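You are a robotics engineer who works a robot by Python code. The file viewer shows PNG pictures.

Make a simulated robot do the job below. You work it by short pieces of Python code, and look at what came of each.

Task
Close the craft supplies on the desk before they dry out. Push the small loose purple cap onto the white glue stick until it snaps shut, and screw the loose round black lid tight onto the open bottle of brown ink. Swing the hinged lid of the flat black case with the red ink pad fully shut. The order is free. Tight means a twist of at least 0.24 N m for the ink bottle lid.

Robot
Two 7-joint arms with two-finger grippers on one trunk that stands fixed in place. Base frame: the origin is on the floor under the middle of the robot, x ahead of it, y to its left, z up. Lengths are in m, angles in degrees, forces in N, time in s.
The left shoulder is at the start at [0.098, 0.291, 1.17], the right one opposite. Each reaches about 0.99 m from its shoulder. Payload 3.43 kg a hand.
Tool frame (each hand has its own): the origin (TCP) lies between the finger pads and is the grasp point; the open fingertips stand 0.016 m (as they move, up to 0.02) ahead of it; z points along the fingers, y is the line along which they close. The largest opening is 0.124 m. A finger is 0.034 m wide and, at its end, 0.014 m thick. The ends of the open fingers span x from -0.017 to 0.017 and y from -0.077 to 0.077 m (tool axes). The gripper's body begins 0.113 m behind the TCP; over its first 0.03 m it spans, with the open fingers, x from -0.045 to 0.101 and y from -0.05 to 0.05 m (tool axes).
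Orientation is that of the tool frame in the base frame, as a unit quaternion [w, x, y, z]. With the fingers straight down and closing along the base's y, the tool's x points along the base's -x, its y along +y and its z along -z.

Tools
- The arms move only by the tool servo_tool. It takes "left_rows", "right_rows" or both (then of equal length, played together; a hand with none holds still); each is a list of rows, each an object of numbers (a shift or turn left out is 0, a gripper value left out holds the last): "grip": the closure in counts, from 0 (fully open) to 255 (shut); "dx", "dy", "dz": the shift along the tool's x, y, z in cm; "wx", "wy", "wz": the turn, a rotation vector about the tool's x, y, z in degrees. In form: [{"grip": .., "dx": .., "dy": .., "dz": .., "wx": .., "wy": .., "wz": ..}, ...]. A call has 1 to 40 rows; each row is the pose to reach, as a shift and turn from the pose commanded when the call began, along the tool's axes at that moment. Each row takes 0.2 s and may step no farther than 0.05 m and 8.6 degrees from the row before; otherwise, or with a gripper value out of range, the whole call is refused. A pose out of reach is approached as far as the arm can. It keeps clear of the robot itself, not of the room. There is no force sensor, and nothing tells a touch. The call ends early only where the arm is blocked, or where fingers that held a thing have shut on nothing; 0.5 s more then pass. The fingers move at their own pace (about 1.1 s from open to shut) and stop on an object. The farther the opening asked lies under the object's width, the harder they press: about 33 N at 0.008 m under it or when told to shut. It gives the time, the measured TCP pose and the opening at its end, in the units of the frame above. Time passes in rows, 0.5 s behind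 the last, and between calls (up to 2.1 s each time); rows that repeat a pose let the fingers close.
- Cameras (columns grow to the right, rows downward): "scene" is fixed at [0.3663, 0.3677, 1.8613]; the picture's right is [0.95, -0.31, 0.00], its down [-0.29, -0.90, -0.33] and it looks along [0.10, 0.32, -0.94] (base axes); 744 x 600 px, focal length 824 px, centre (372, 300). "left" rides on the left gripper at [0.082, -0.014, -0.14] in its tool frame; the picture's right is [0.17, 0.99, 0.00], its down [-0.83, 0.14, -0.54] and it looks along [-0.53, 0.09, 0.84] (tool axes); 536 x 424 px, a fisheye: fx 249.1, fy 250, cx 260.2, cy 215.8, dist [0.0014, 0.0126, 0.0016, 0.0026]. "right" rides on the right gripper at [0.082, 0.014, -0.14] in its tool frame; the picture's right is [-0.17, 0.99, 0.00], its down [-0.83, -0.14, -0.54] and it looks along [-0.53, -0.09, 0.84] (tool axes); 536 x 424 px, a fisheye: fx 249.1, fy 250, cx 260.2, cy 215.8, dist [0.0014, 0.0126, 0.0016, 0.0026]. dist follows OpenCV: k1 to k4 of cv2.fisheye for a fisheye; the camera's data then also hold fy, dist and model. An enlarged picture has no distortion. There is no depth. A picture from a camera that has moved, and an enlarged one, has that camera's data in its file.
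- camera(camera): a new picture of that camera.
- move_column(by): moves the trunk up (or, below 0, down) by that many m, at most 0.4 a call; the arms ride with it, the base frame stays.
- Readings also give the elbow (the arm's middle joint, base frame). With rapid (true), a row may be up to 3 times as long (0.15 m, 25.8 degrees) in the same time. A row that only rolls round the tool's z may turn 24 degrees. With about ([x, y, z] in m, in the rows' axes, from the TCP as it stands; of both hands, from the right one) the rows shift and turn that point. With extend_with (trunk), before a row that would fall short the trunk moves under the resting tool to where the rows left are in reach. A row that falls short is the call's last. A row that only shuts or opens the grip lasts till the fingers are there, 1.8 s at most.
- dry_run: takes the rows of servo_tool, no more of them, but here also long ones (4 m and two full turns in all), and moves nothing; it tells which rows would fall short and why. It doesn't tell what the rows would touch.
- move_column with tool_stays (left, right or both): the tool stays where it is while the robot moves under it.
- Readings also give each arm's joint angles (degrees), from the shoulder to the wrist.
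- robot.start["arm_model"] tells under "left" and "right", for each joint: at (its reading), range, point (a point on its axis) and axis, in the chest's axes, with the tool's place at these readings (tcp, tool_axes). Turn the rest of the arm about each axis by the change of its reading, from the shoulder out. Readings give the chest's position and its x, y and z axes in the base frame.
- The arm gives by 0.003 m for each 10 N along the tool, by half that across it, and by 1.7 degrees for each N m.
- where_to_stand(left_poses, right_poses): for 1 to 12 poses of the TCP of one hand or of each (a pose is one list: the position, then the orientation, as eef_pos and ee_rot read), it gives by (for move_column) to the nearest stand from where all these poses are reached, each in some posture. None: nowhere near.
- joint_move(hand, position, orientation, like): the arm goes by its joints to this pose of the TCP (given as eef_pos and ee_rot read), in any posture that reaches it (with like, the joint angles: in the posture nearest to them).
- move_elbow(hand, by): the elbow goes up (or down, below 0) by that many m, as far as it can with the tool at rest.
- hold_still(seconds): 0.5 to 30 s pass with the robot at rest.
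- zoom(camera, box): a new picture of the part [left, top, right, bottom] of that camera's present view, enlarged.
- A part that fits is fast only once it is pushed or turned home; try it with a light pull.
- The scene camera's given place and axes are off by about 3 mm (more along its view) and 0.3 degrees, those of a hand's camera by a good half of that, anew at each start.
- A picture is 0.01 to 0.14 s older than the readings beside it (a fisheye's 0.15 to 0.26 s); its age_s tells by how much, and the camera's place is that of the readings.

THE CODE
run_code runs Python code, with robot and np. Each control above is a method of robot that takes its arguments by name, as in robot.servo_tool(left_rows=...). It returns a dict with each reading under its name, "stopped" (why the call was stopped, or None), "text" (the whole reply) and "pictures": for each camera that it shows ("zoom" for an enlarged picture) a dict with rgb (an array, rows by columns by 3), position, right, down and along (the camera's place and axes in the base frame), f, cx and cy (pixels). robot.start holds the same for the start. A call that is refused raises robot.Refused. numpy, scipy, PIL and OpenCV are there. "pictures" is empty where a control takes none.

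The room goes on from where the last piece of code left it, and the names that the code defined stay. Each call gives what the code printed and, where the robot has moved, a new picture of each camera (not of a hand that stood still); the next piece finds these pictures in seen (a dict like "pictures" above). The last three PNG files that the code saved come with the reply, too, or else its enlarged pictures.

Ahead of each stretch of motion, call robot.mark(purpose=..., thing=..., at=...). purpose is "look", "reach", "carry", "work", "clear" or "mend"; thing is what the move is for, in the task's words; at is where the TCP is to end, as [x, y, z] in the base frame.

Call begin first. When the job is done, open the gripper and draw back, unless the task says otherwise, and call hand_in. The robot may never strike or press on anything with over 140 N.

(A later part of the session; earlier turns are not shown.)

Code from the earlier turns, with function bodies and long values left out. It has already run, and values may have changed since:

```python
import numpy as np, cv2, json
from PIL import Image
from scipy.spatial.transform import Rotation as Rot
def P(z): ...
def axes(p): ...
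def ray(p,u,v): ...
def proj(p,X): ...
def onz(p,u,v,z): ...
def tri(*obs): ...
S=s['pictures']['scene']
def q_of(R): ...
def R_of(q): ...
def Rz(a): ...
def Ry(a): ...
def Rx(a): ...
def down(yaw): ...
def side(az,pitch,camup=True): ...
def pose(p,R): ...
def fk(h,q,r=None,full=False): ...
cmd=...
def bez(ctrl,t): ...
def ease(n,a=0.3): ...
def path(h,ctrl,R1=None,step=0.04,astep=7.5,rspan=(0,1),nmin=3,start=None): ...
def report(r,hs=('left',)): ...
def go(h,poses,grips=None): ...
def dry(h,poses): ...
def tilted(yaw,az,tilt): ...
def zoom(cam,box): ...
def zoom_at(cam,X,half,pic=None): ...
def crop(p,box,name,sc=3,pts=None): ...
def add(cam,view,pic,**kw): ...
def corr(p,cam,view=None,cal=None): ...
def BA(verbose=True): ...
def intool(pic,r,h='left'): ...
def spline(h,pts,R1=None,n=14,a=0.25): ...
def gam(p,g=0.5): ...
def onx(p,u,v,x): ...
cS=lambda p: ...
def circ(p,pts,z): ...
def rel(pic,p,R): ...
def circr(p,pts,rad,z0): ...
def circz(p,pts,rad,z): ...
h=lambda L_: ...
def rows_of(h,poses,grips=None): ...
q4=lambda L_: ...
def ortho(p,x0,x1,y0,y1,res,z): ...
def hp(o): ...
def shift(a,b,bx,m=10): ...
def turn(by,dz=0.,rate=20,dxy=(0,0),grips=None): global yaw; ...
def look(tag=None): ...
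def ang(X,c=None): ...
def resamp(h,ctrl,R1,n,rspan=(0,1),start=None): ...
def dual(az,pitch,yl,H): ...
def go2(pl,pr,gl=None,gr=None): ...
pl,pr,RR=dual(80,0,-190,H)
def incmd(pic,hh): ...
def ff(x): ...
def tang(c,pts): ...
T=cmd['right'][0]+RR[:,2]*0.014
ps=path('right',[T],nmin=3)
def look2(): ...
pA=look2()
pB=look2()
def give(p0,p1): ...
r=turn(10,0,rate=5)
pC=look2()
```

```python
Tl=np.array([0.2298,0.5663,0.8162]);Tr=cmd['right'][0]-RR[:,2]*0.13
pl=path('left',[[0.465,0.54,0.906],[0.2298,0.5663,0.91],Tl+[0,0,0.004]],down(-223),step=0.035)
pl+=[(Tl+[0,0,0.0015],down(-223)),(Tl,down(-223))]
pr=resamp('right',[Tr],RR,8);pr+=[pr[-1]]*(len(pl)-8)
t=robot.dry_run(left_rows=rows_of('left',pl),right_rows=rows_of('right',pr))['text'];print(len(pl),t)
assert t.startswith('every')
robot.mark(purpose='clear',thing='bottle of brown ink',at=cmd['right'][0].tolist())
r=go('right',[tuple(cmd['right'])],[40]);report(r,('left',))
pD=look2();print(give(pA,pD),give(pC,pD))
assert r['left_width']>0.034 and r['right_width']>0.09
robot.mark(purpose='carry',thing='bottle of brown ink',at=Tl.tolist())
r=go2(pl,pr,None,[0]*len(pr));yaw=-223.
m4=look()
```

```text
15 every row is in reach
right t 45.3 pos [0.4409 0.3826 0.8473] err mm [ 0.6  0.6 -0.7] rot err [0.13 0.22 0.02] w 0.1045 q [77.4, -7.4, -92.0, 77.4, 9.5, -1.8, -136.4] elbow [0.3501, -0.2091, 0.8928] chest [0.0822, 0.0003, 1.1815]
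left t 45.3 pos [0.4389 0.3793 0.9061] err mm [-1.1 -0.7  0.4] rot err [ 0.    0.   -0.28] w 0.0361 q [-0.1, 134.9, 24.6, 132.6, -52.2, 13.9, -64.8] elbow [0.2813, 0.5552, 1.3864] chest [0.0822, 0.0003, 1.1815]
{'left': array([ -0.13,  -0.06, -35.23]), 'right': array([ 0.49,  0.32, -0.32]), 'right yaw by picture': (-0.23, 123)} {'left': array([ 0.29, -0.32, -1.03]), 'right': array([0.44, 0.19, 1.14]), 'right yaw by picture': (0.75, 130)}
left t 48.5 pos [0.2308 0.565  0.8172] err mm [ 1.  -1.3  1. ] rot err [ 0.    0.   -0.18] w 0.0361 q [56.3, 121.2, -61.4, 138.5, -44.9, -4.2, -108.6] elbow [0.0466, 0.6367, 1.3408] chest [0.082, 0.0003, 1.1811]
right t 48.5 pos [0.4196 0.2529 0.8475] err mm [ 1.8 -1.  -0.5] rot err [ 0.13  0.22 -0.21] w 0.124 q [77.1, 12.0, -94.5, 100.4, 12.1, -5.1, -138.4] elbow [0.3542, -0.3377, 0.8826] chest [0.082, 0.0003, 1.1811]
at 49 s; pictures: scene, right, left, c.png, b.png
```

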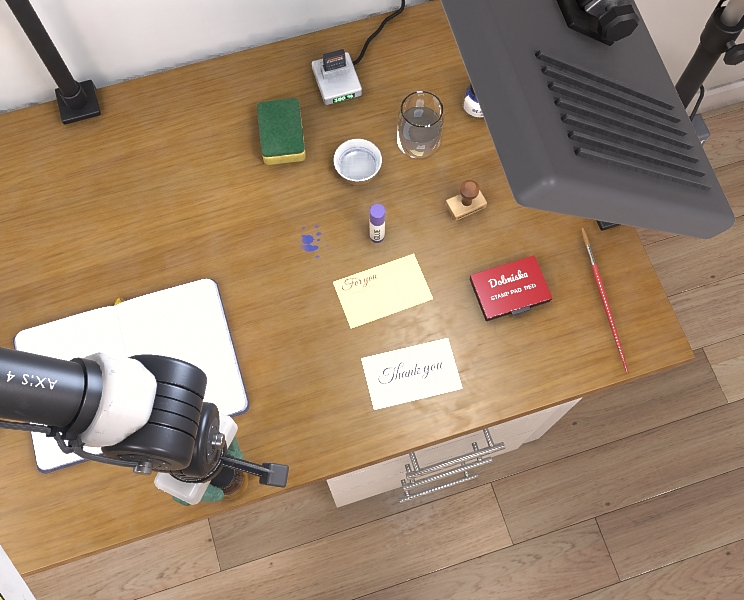

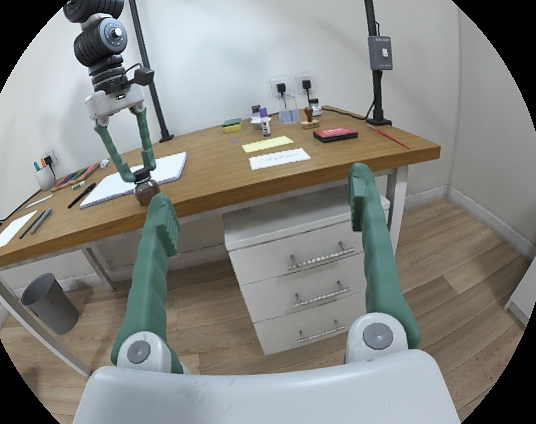

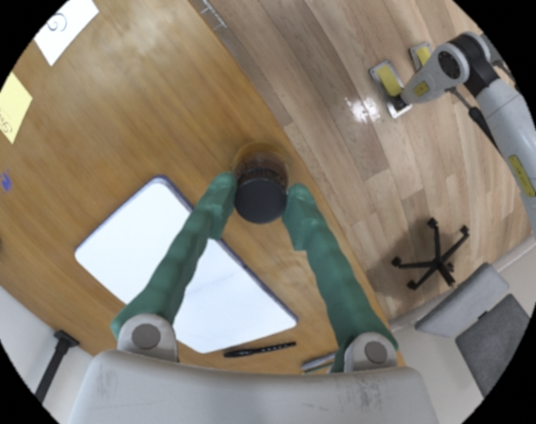

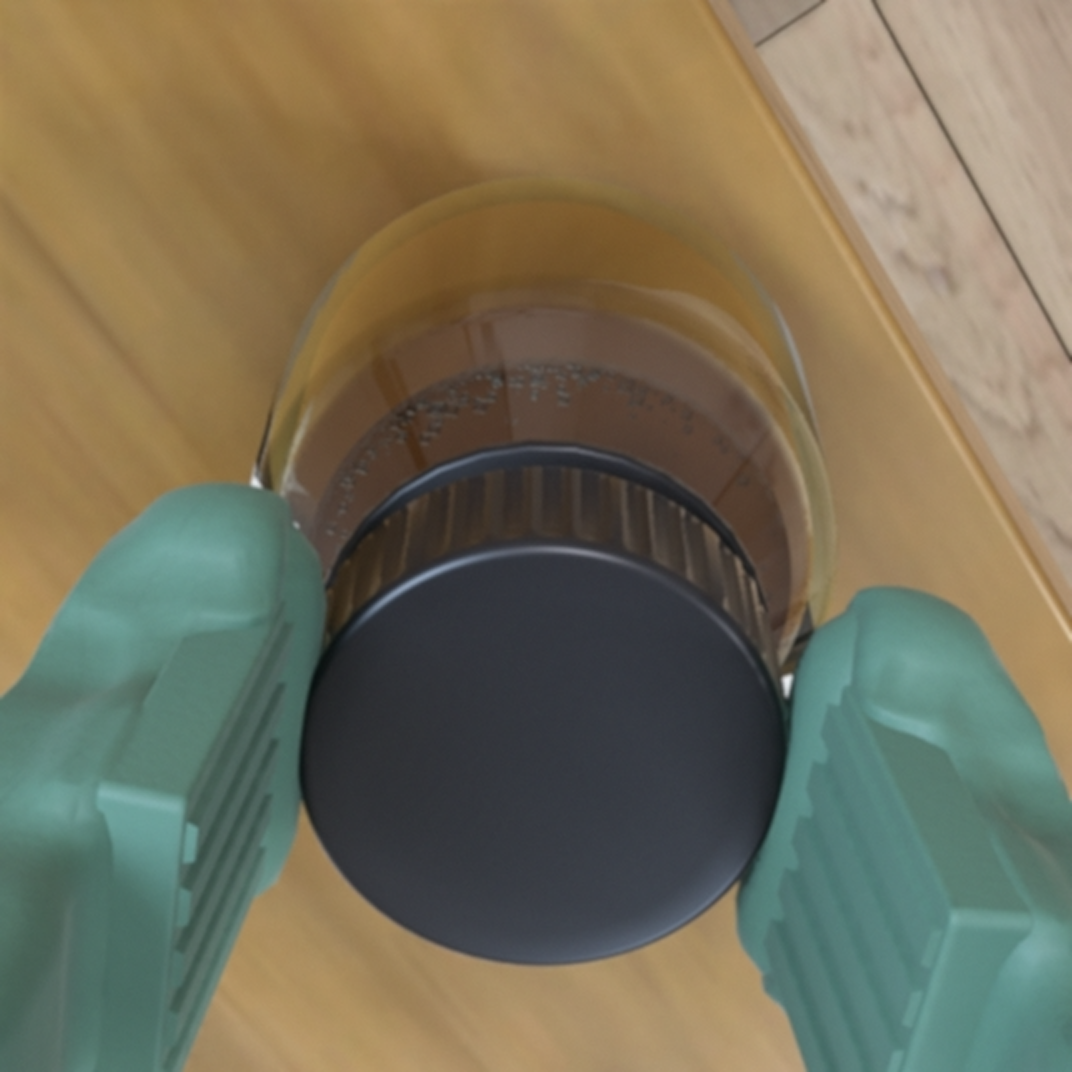

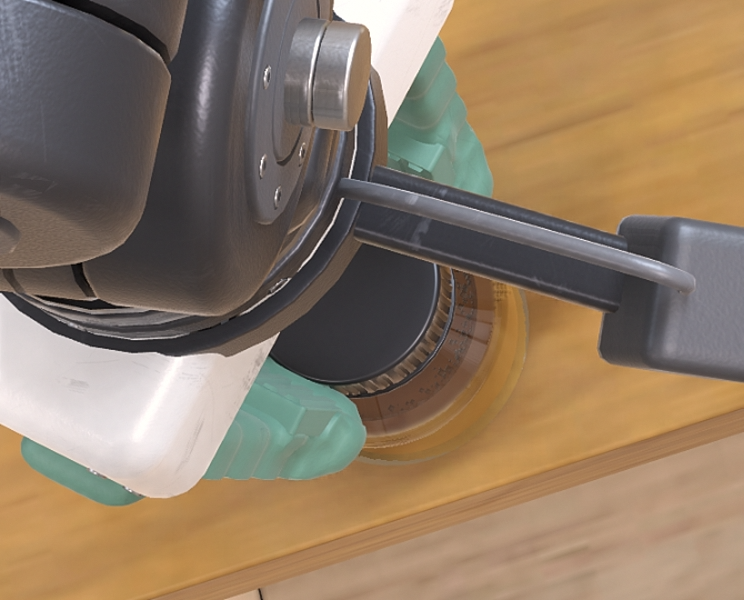

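```python
T=np.array([0.27,0.63,0.94])
ps=path('left',[[0.2298,0.5663,0.90],T],step=0.04)
t=robot.dry_run(left_rows=rows_of('left',ps))['text'];print(t);assert t.startswith('every')
robot.mark(purpose='clear',thing='bottle of brown ink',at=T.tolist())
r=go('left',[tuple(cmd['left'])]+ps,[115]+[float(np.interp(i,[0,len(ps)-2],[100,0])) for i in range(len(ps))])
Rf=robot.camera(camera='right')['pictures']['right']
u1=zoom_at('right',[0.2305,0.566,0.775],28,Rf);u2=zoom_at('right',[0.529,0.845,0.785],22,Rf);u3=zoom_at('right',[0.685,0.705,0.75],28,Rf)
Image.fromarray(np.hstack([u['rgb'] for u in (u1,u2,u3)])).save('a.png')
Sf=robot.camera(camera='scene')['pictures']['scene']
Image.fromarray(np.hstack([S['rgb'],Sf['rgb']])).save('b.png')
```

```text
every row is in reach
left t 50.6 pos [0.2692 0.6293 0.9402] err mm [-0.8 -0.7  0.2] rot err [-0.3  -0.13 -0.07] w 0.1234 q [56.0, 133.8, -47.1, 127.6, -50.7, 21.3, -114.0] elbow [0.0285, 0.5843, 1.4149] chest [0.0822, 0.0004, 1.181]
at 51 s; pictures: scene, left, a.png, b.png
```

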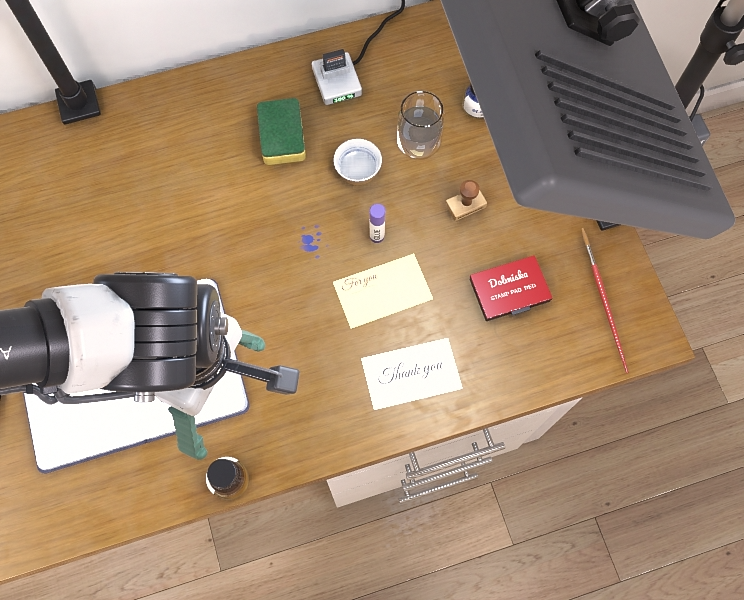

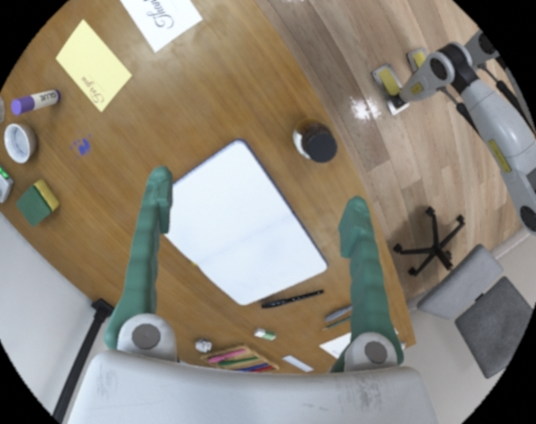

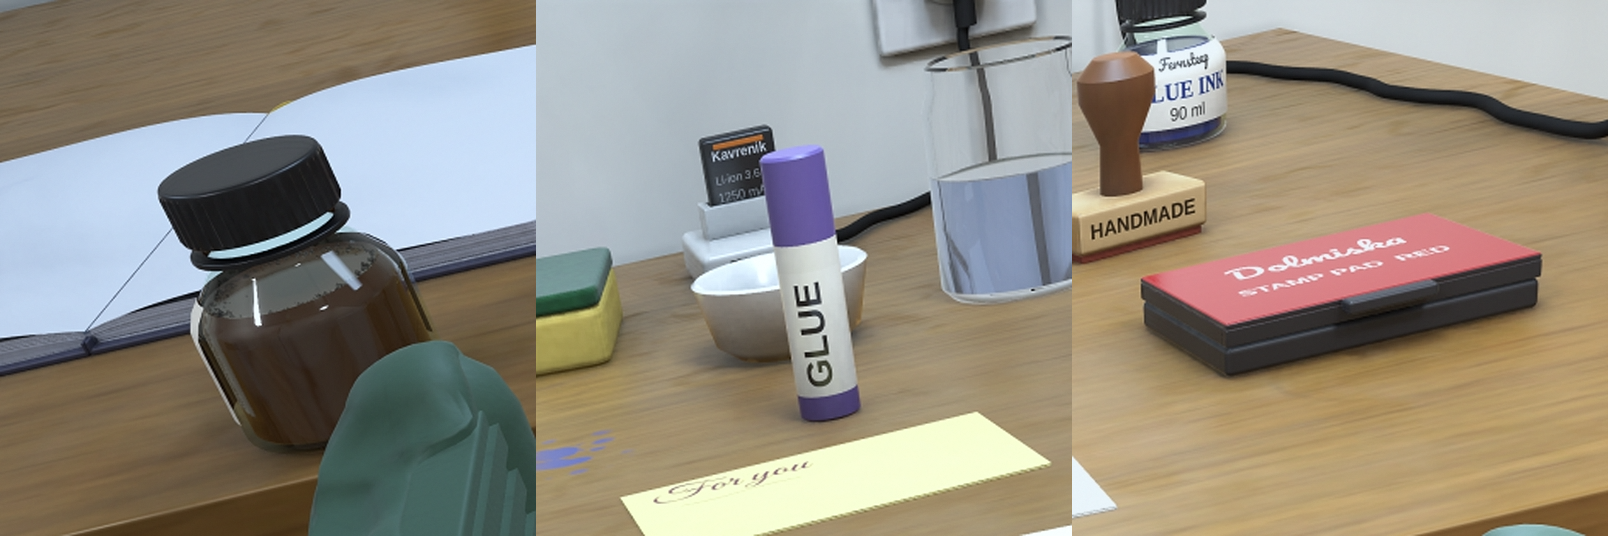

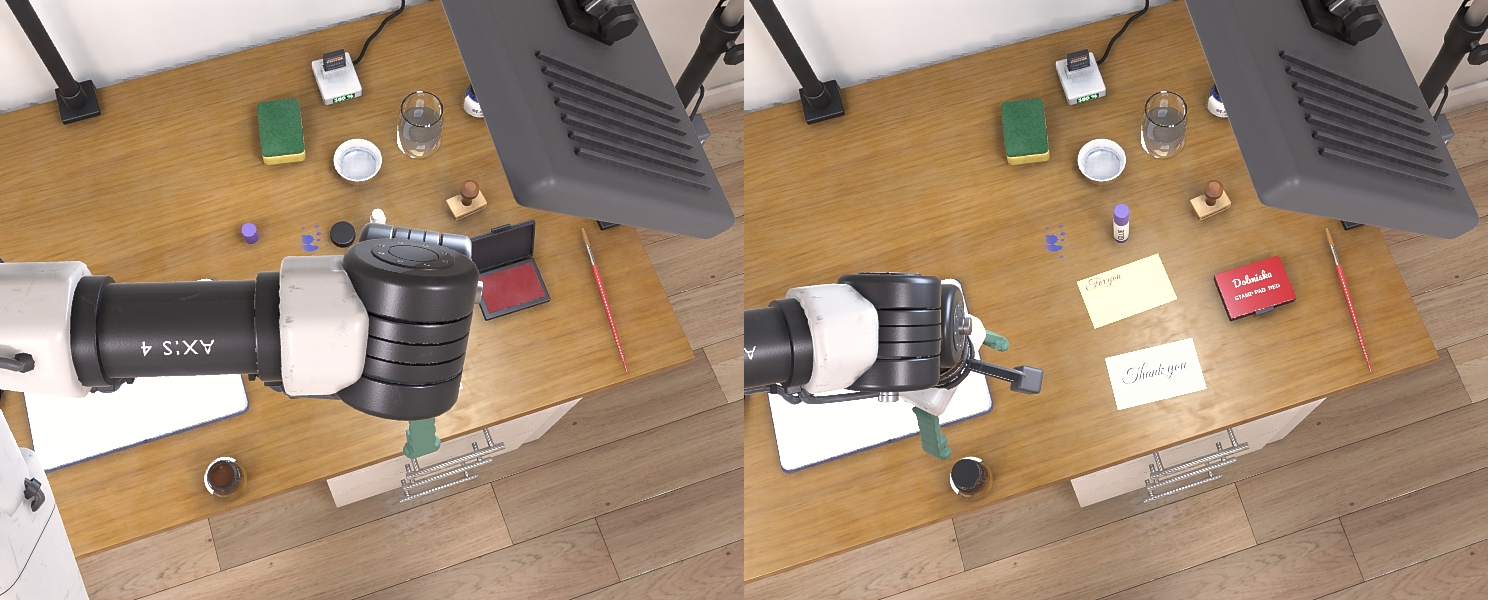

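```python
u4=zoom('right',[298,90,334,122]);u5=zoom('right',[358,25,402,80])
Image.fromarray(np.hstack([u1['rgb'],u4['rgb']])).save('a.png')
```

```text
at 51 s; pictures: a.png
```

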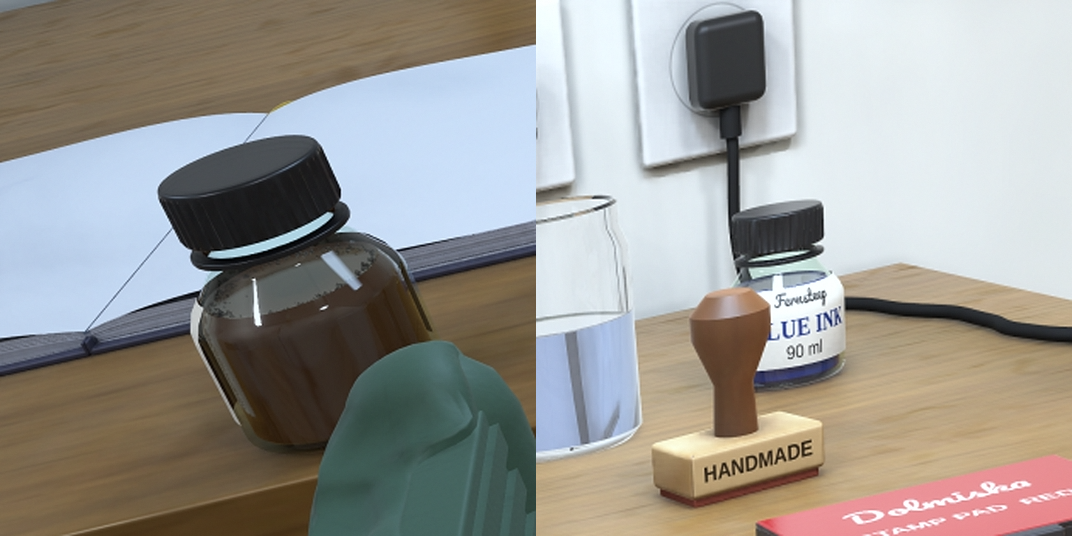

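Request:
hand_in()

```text
Handed in.
```

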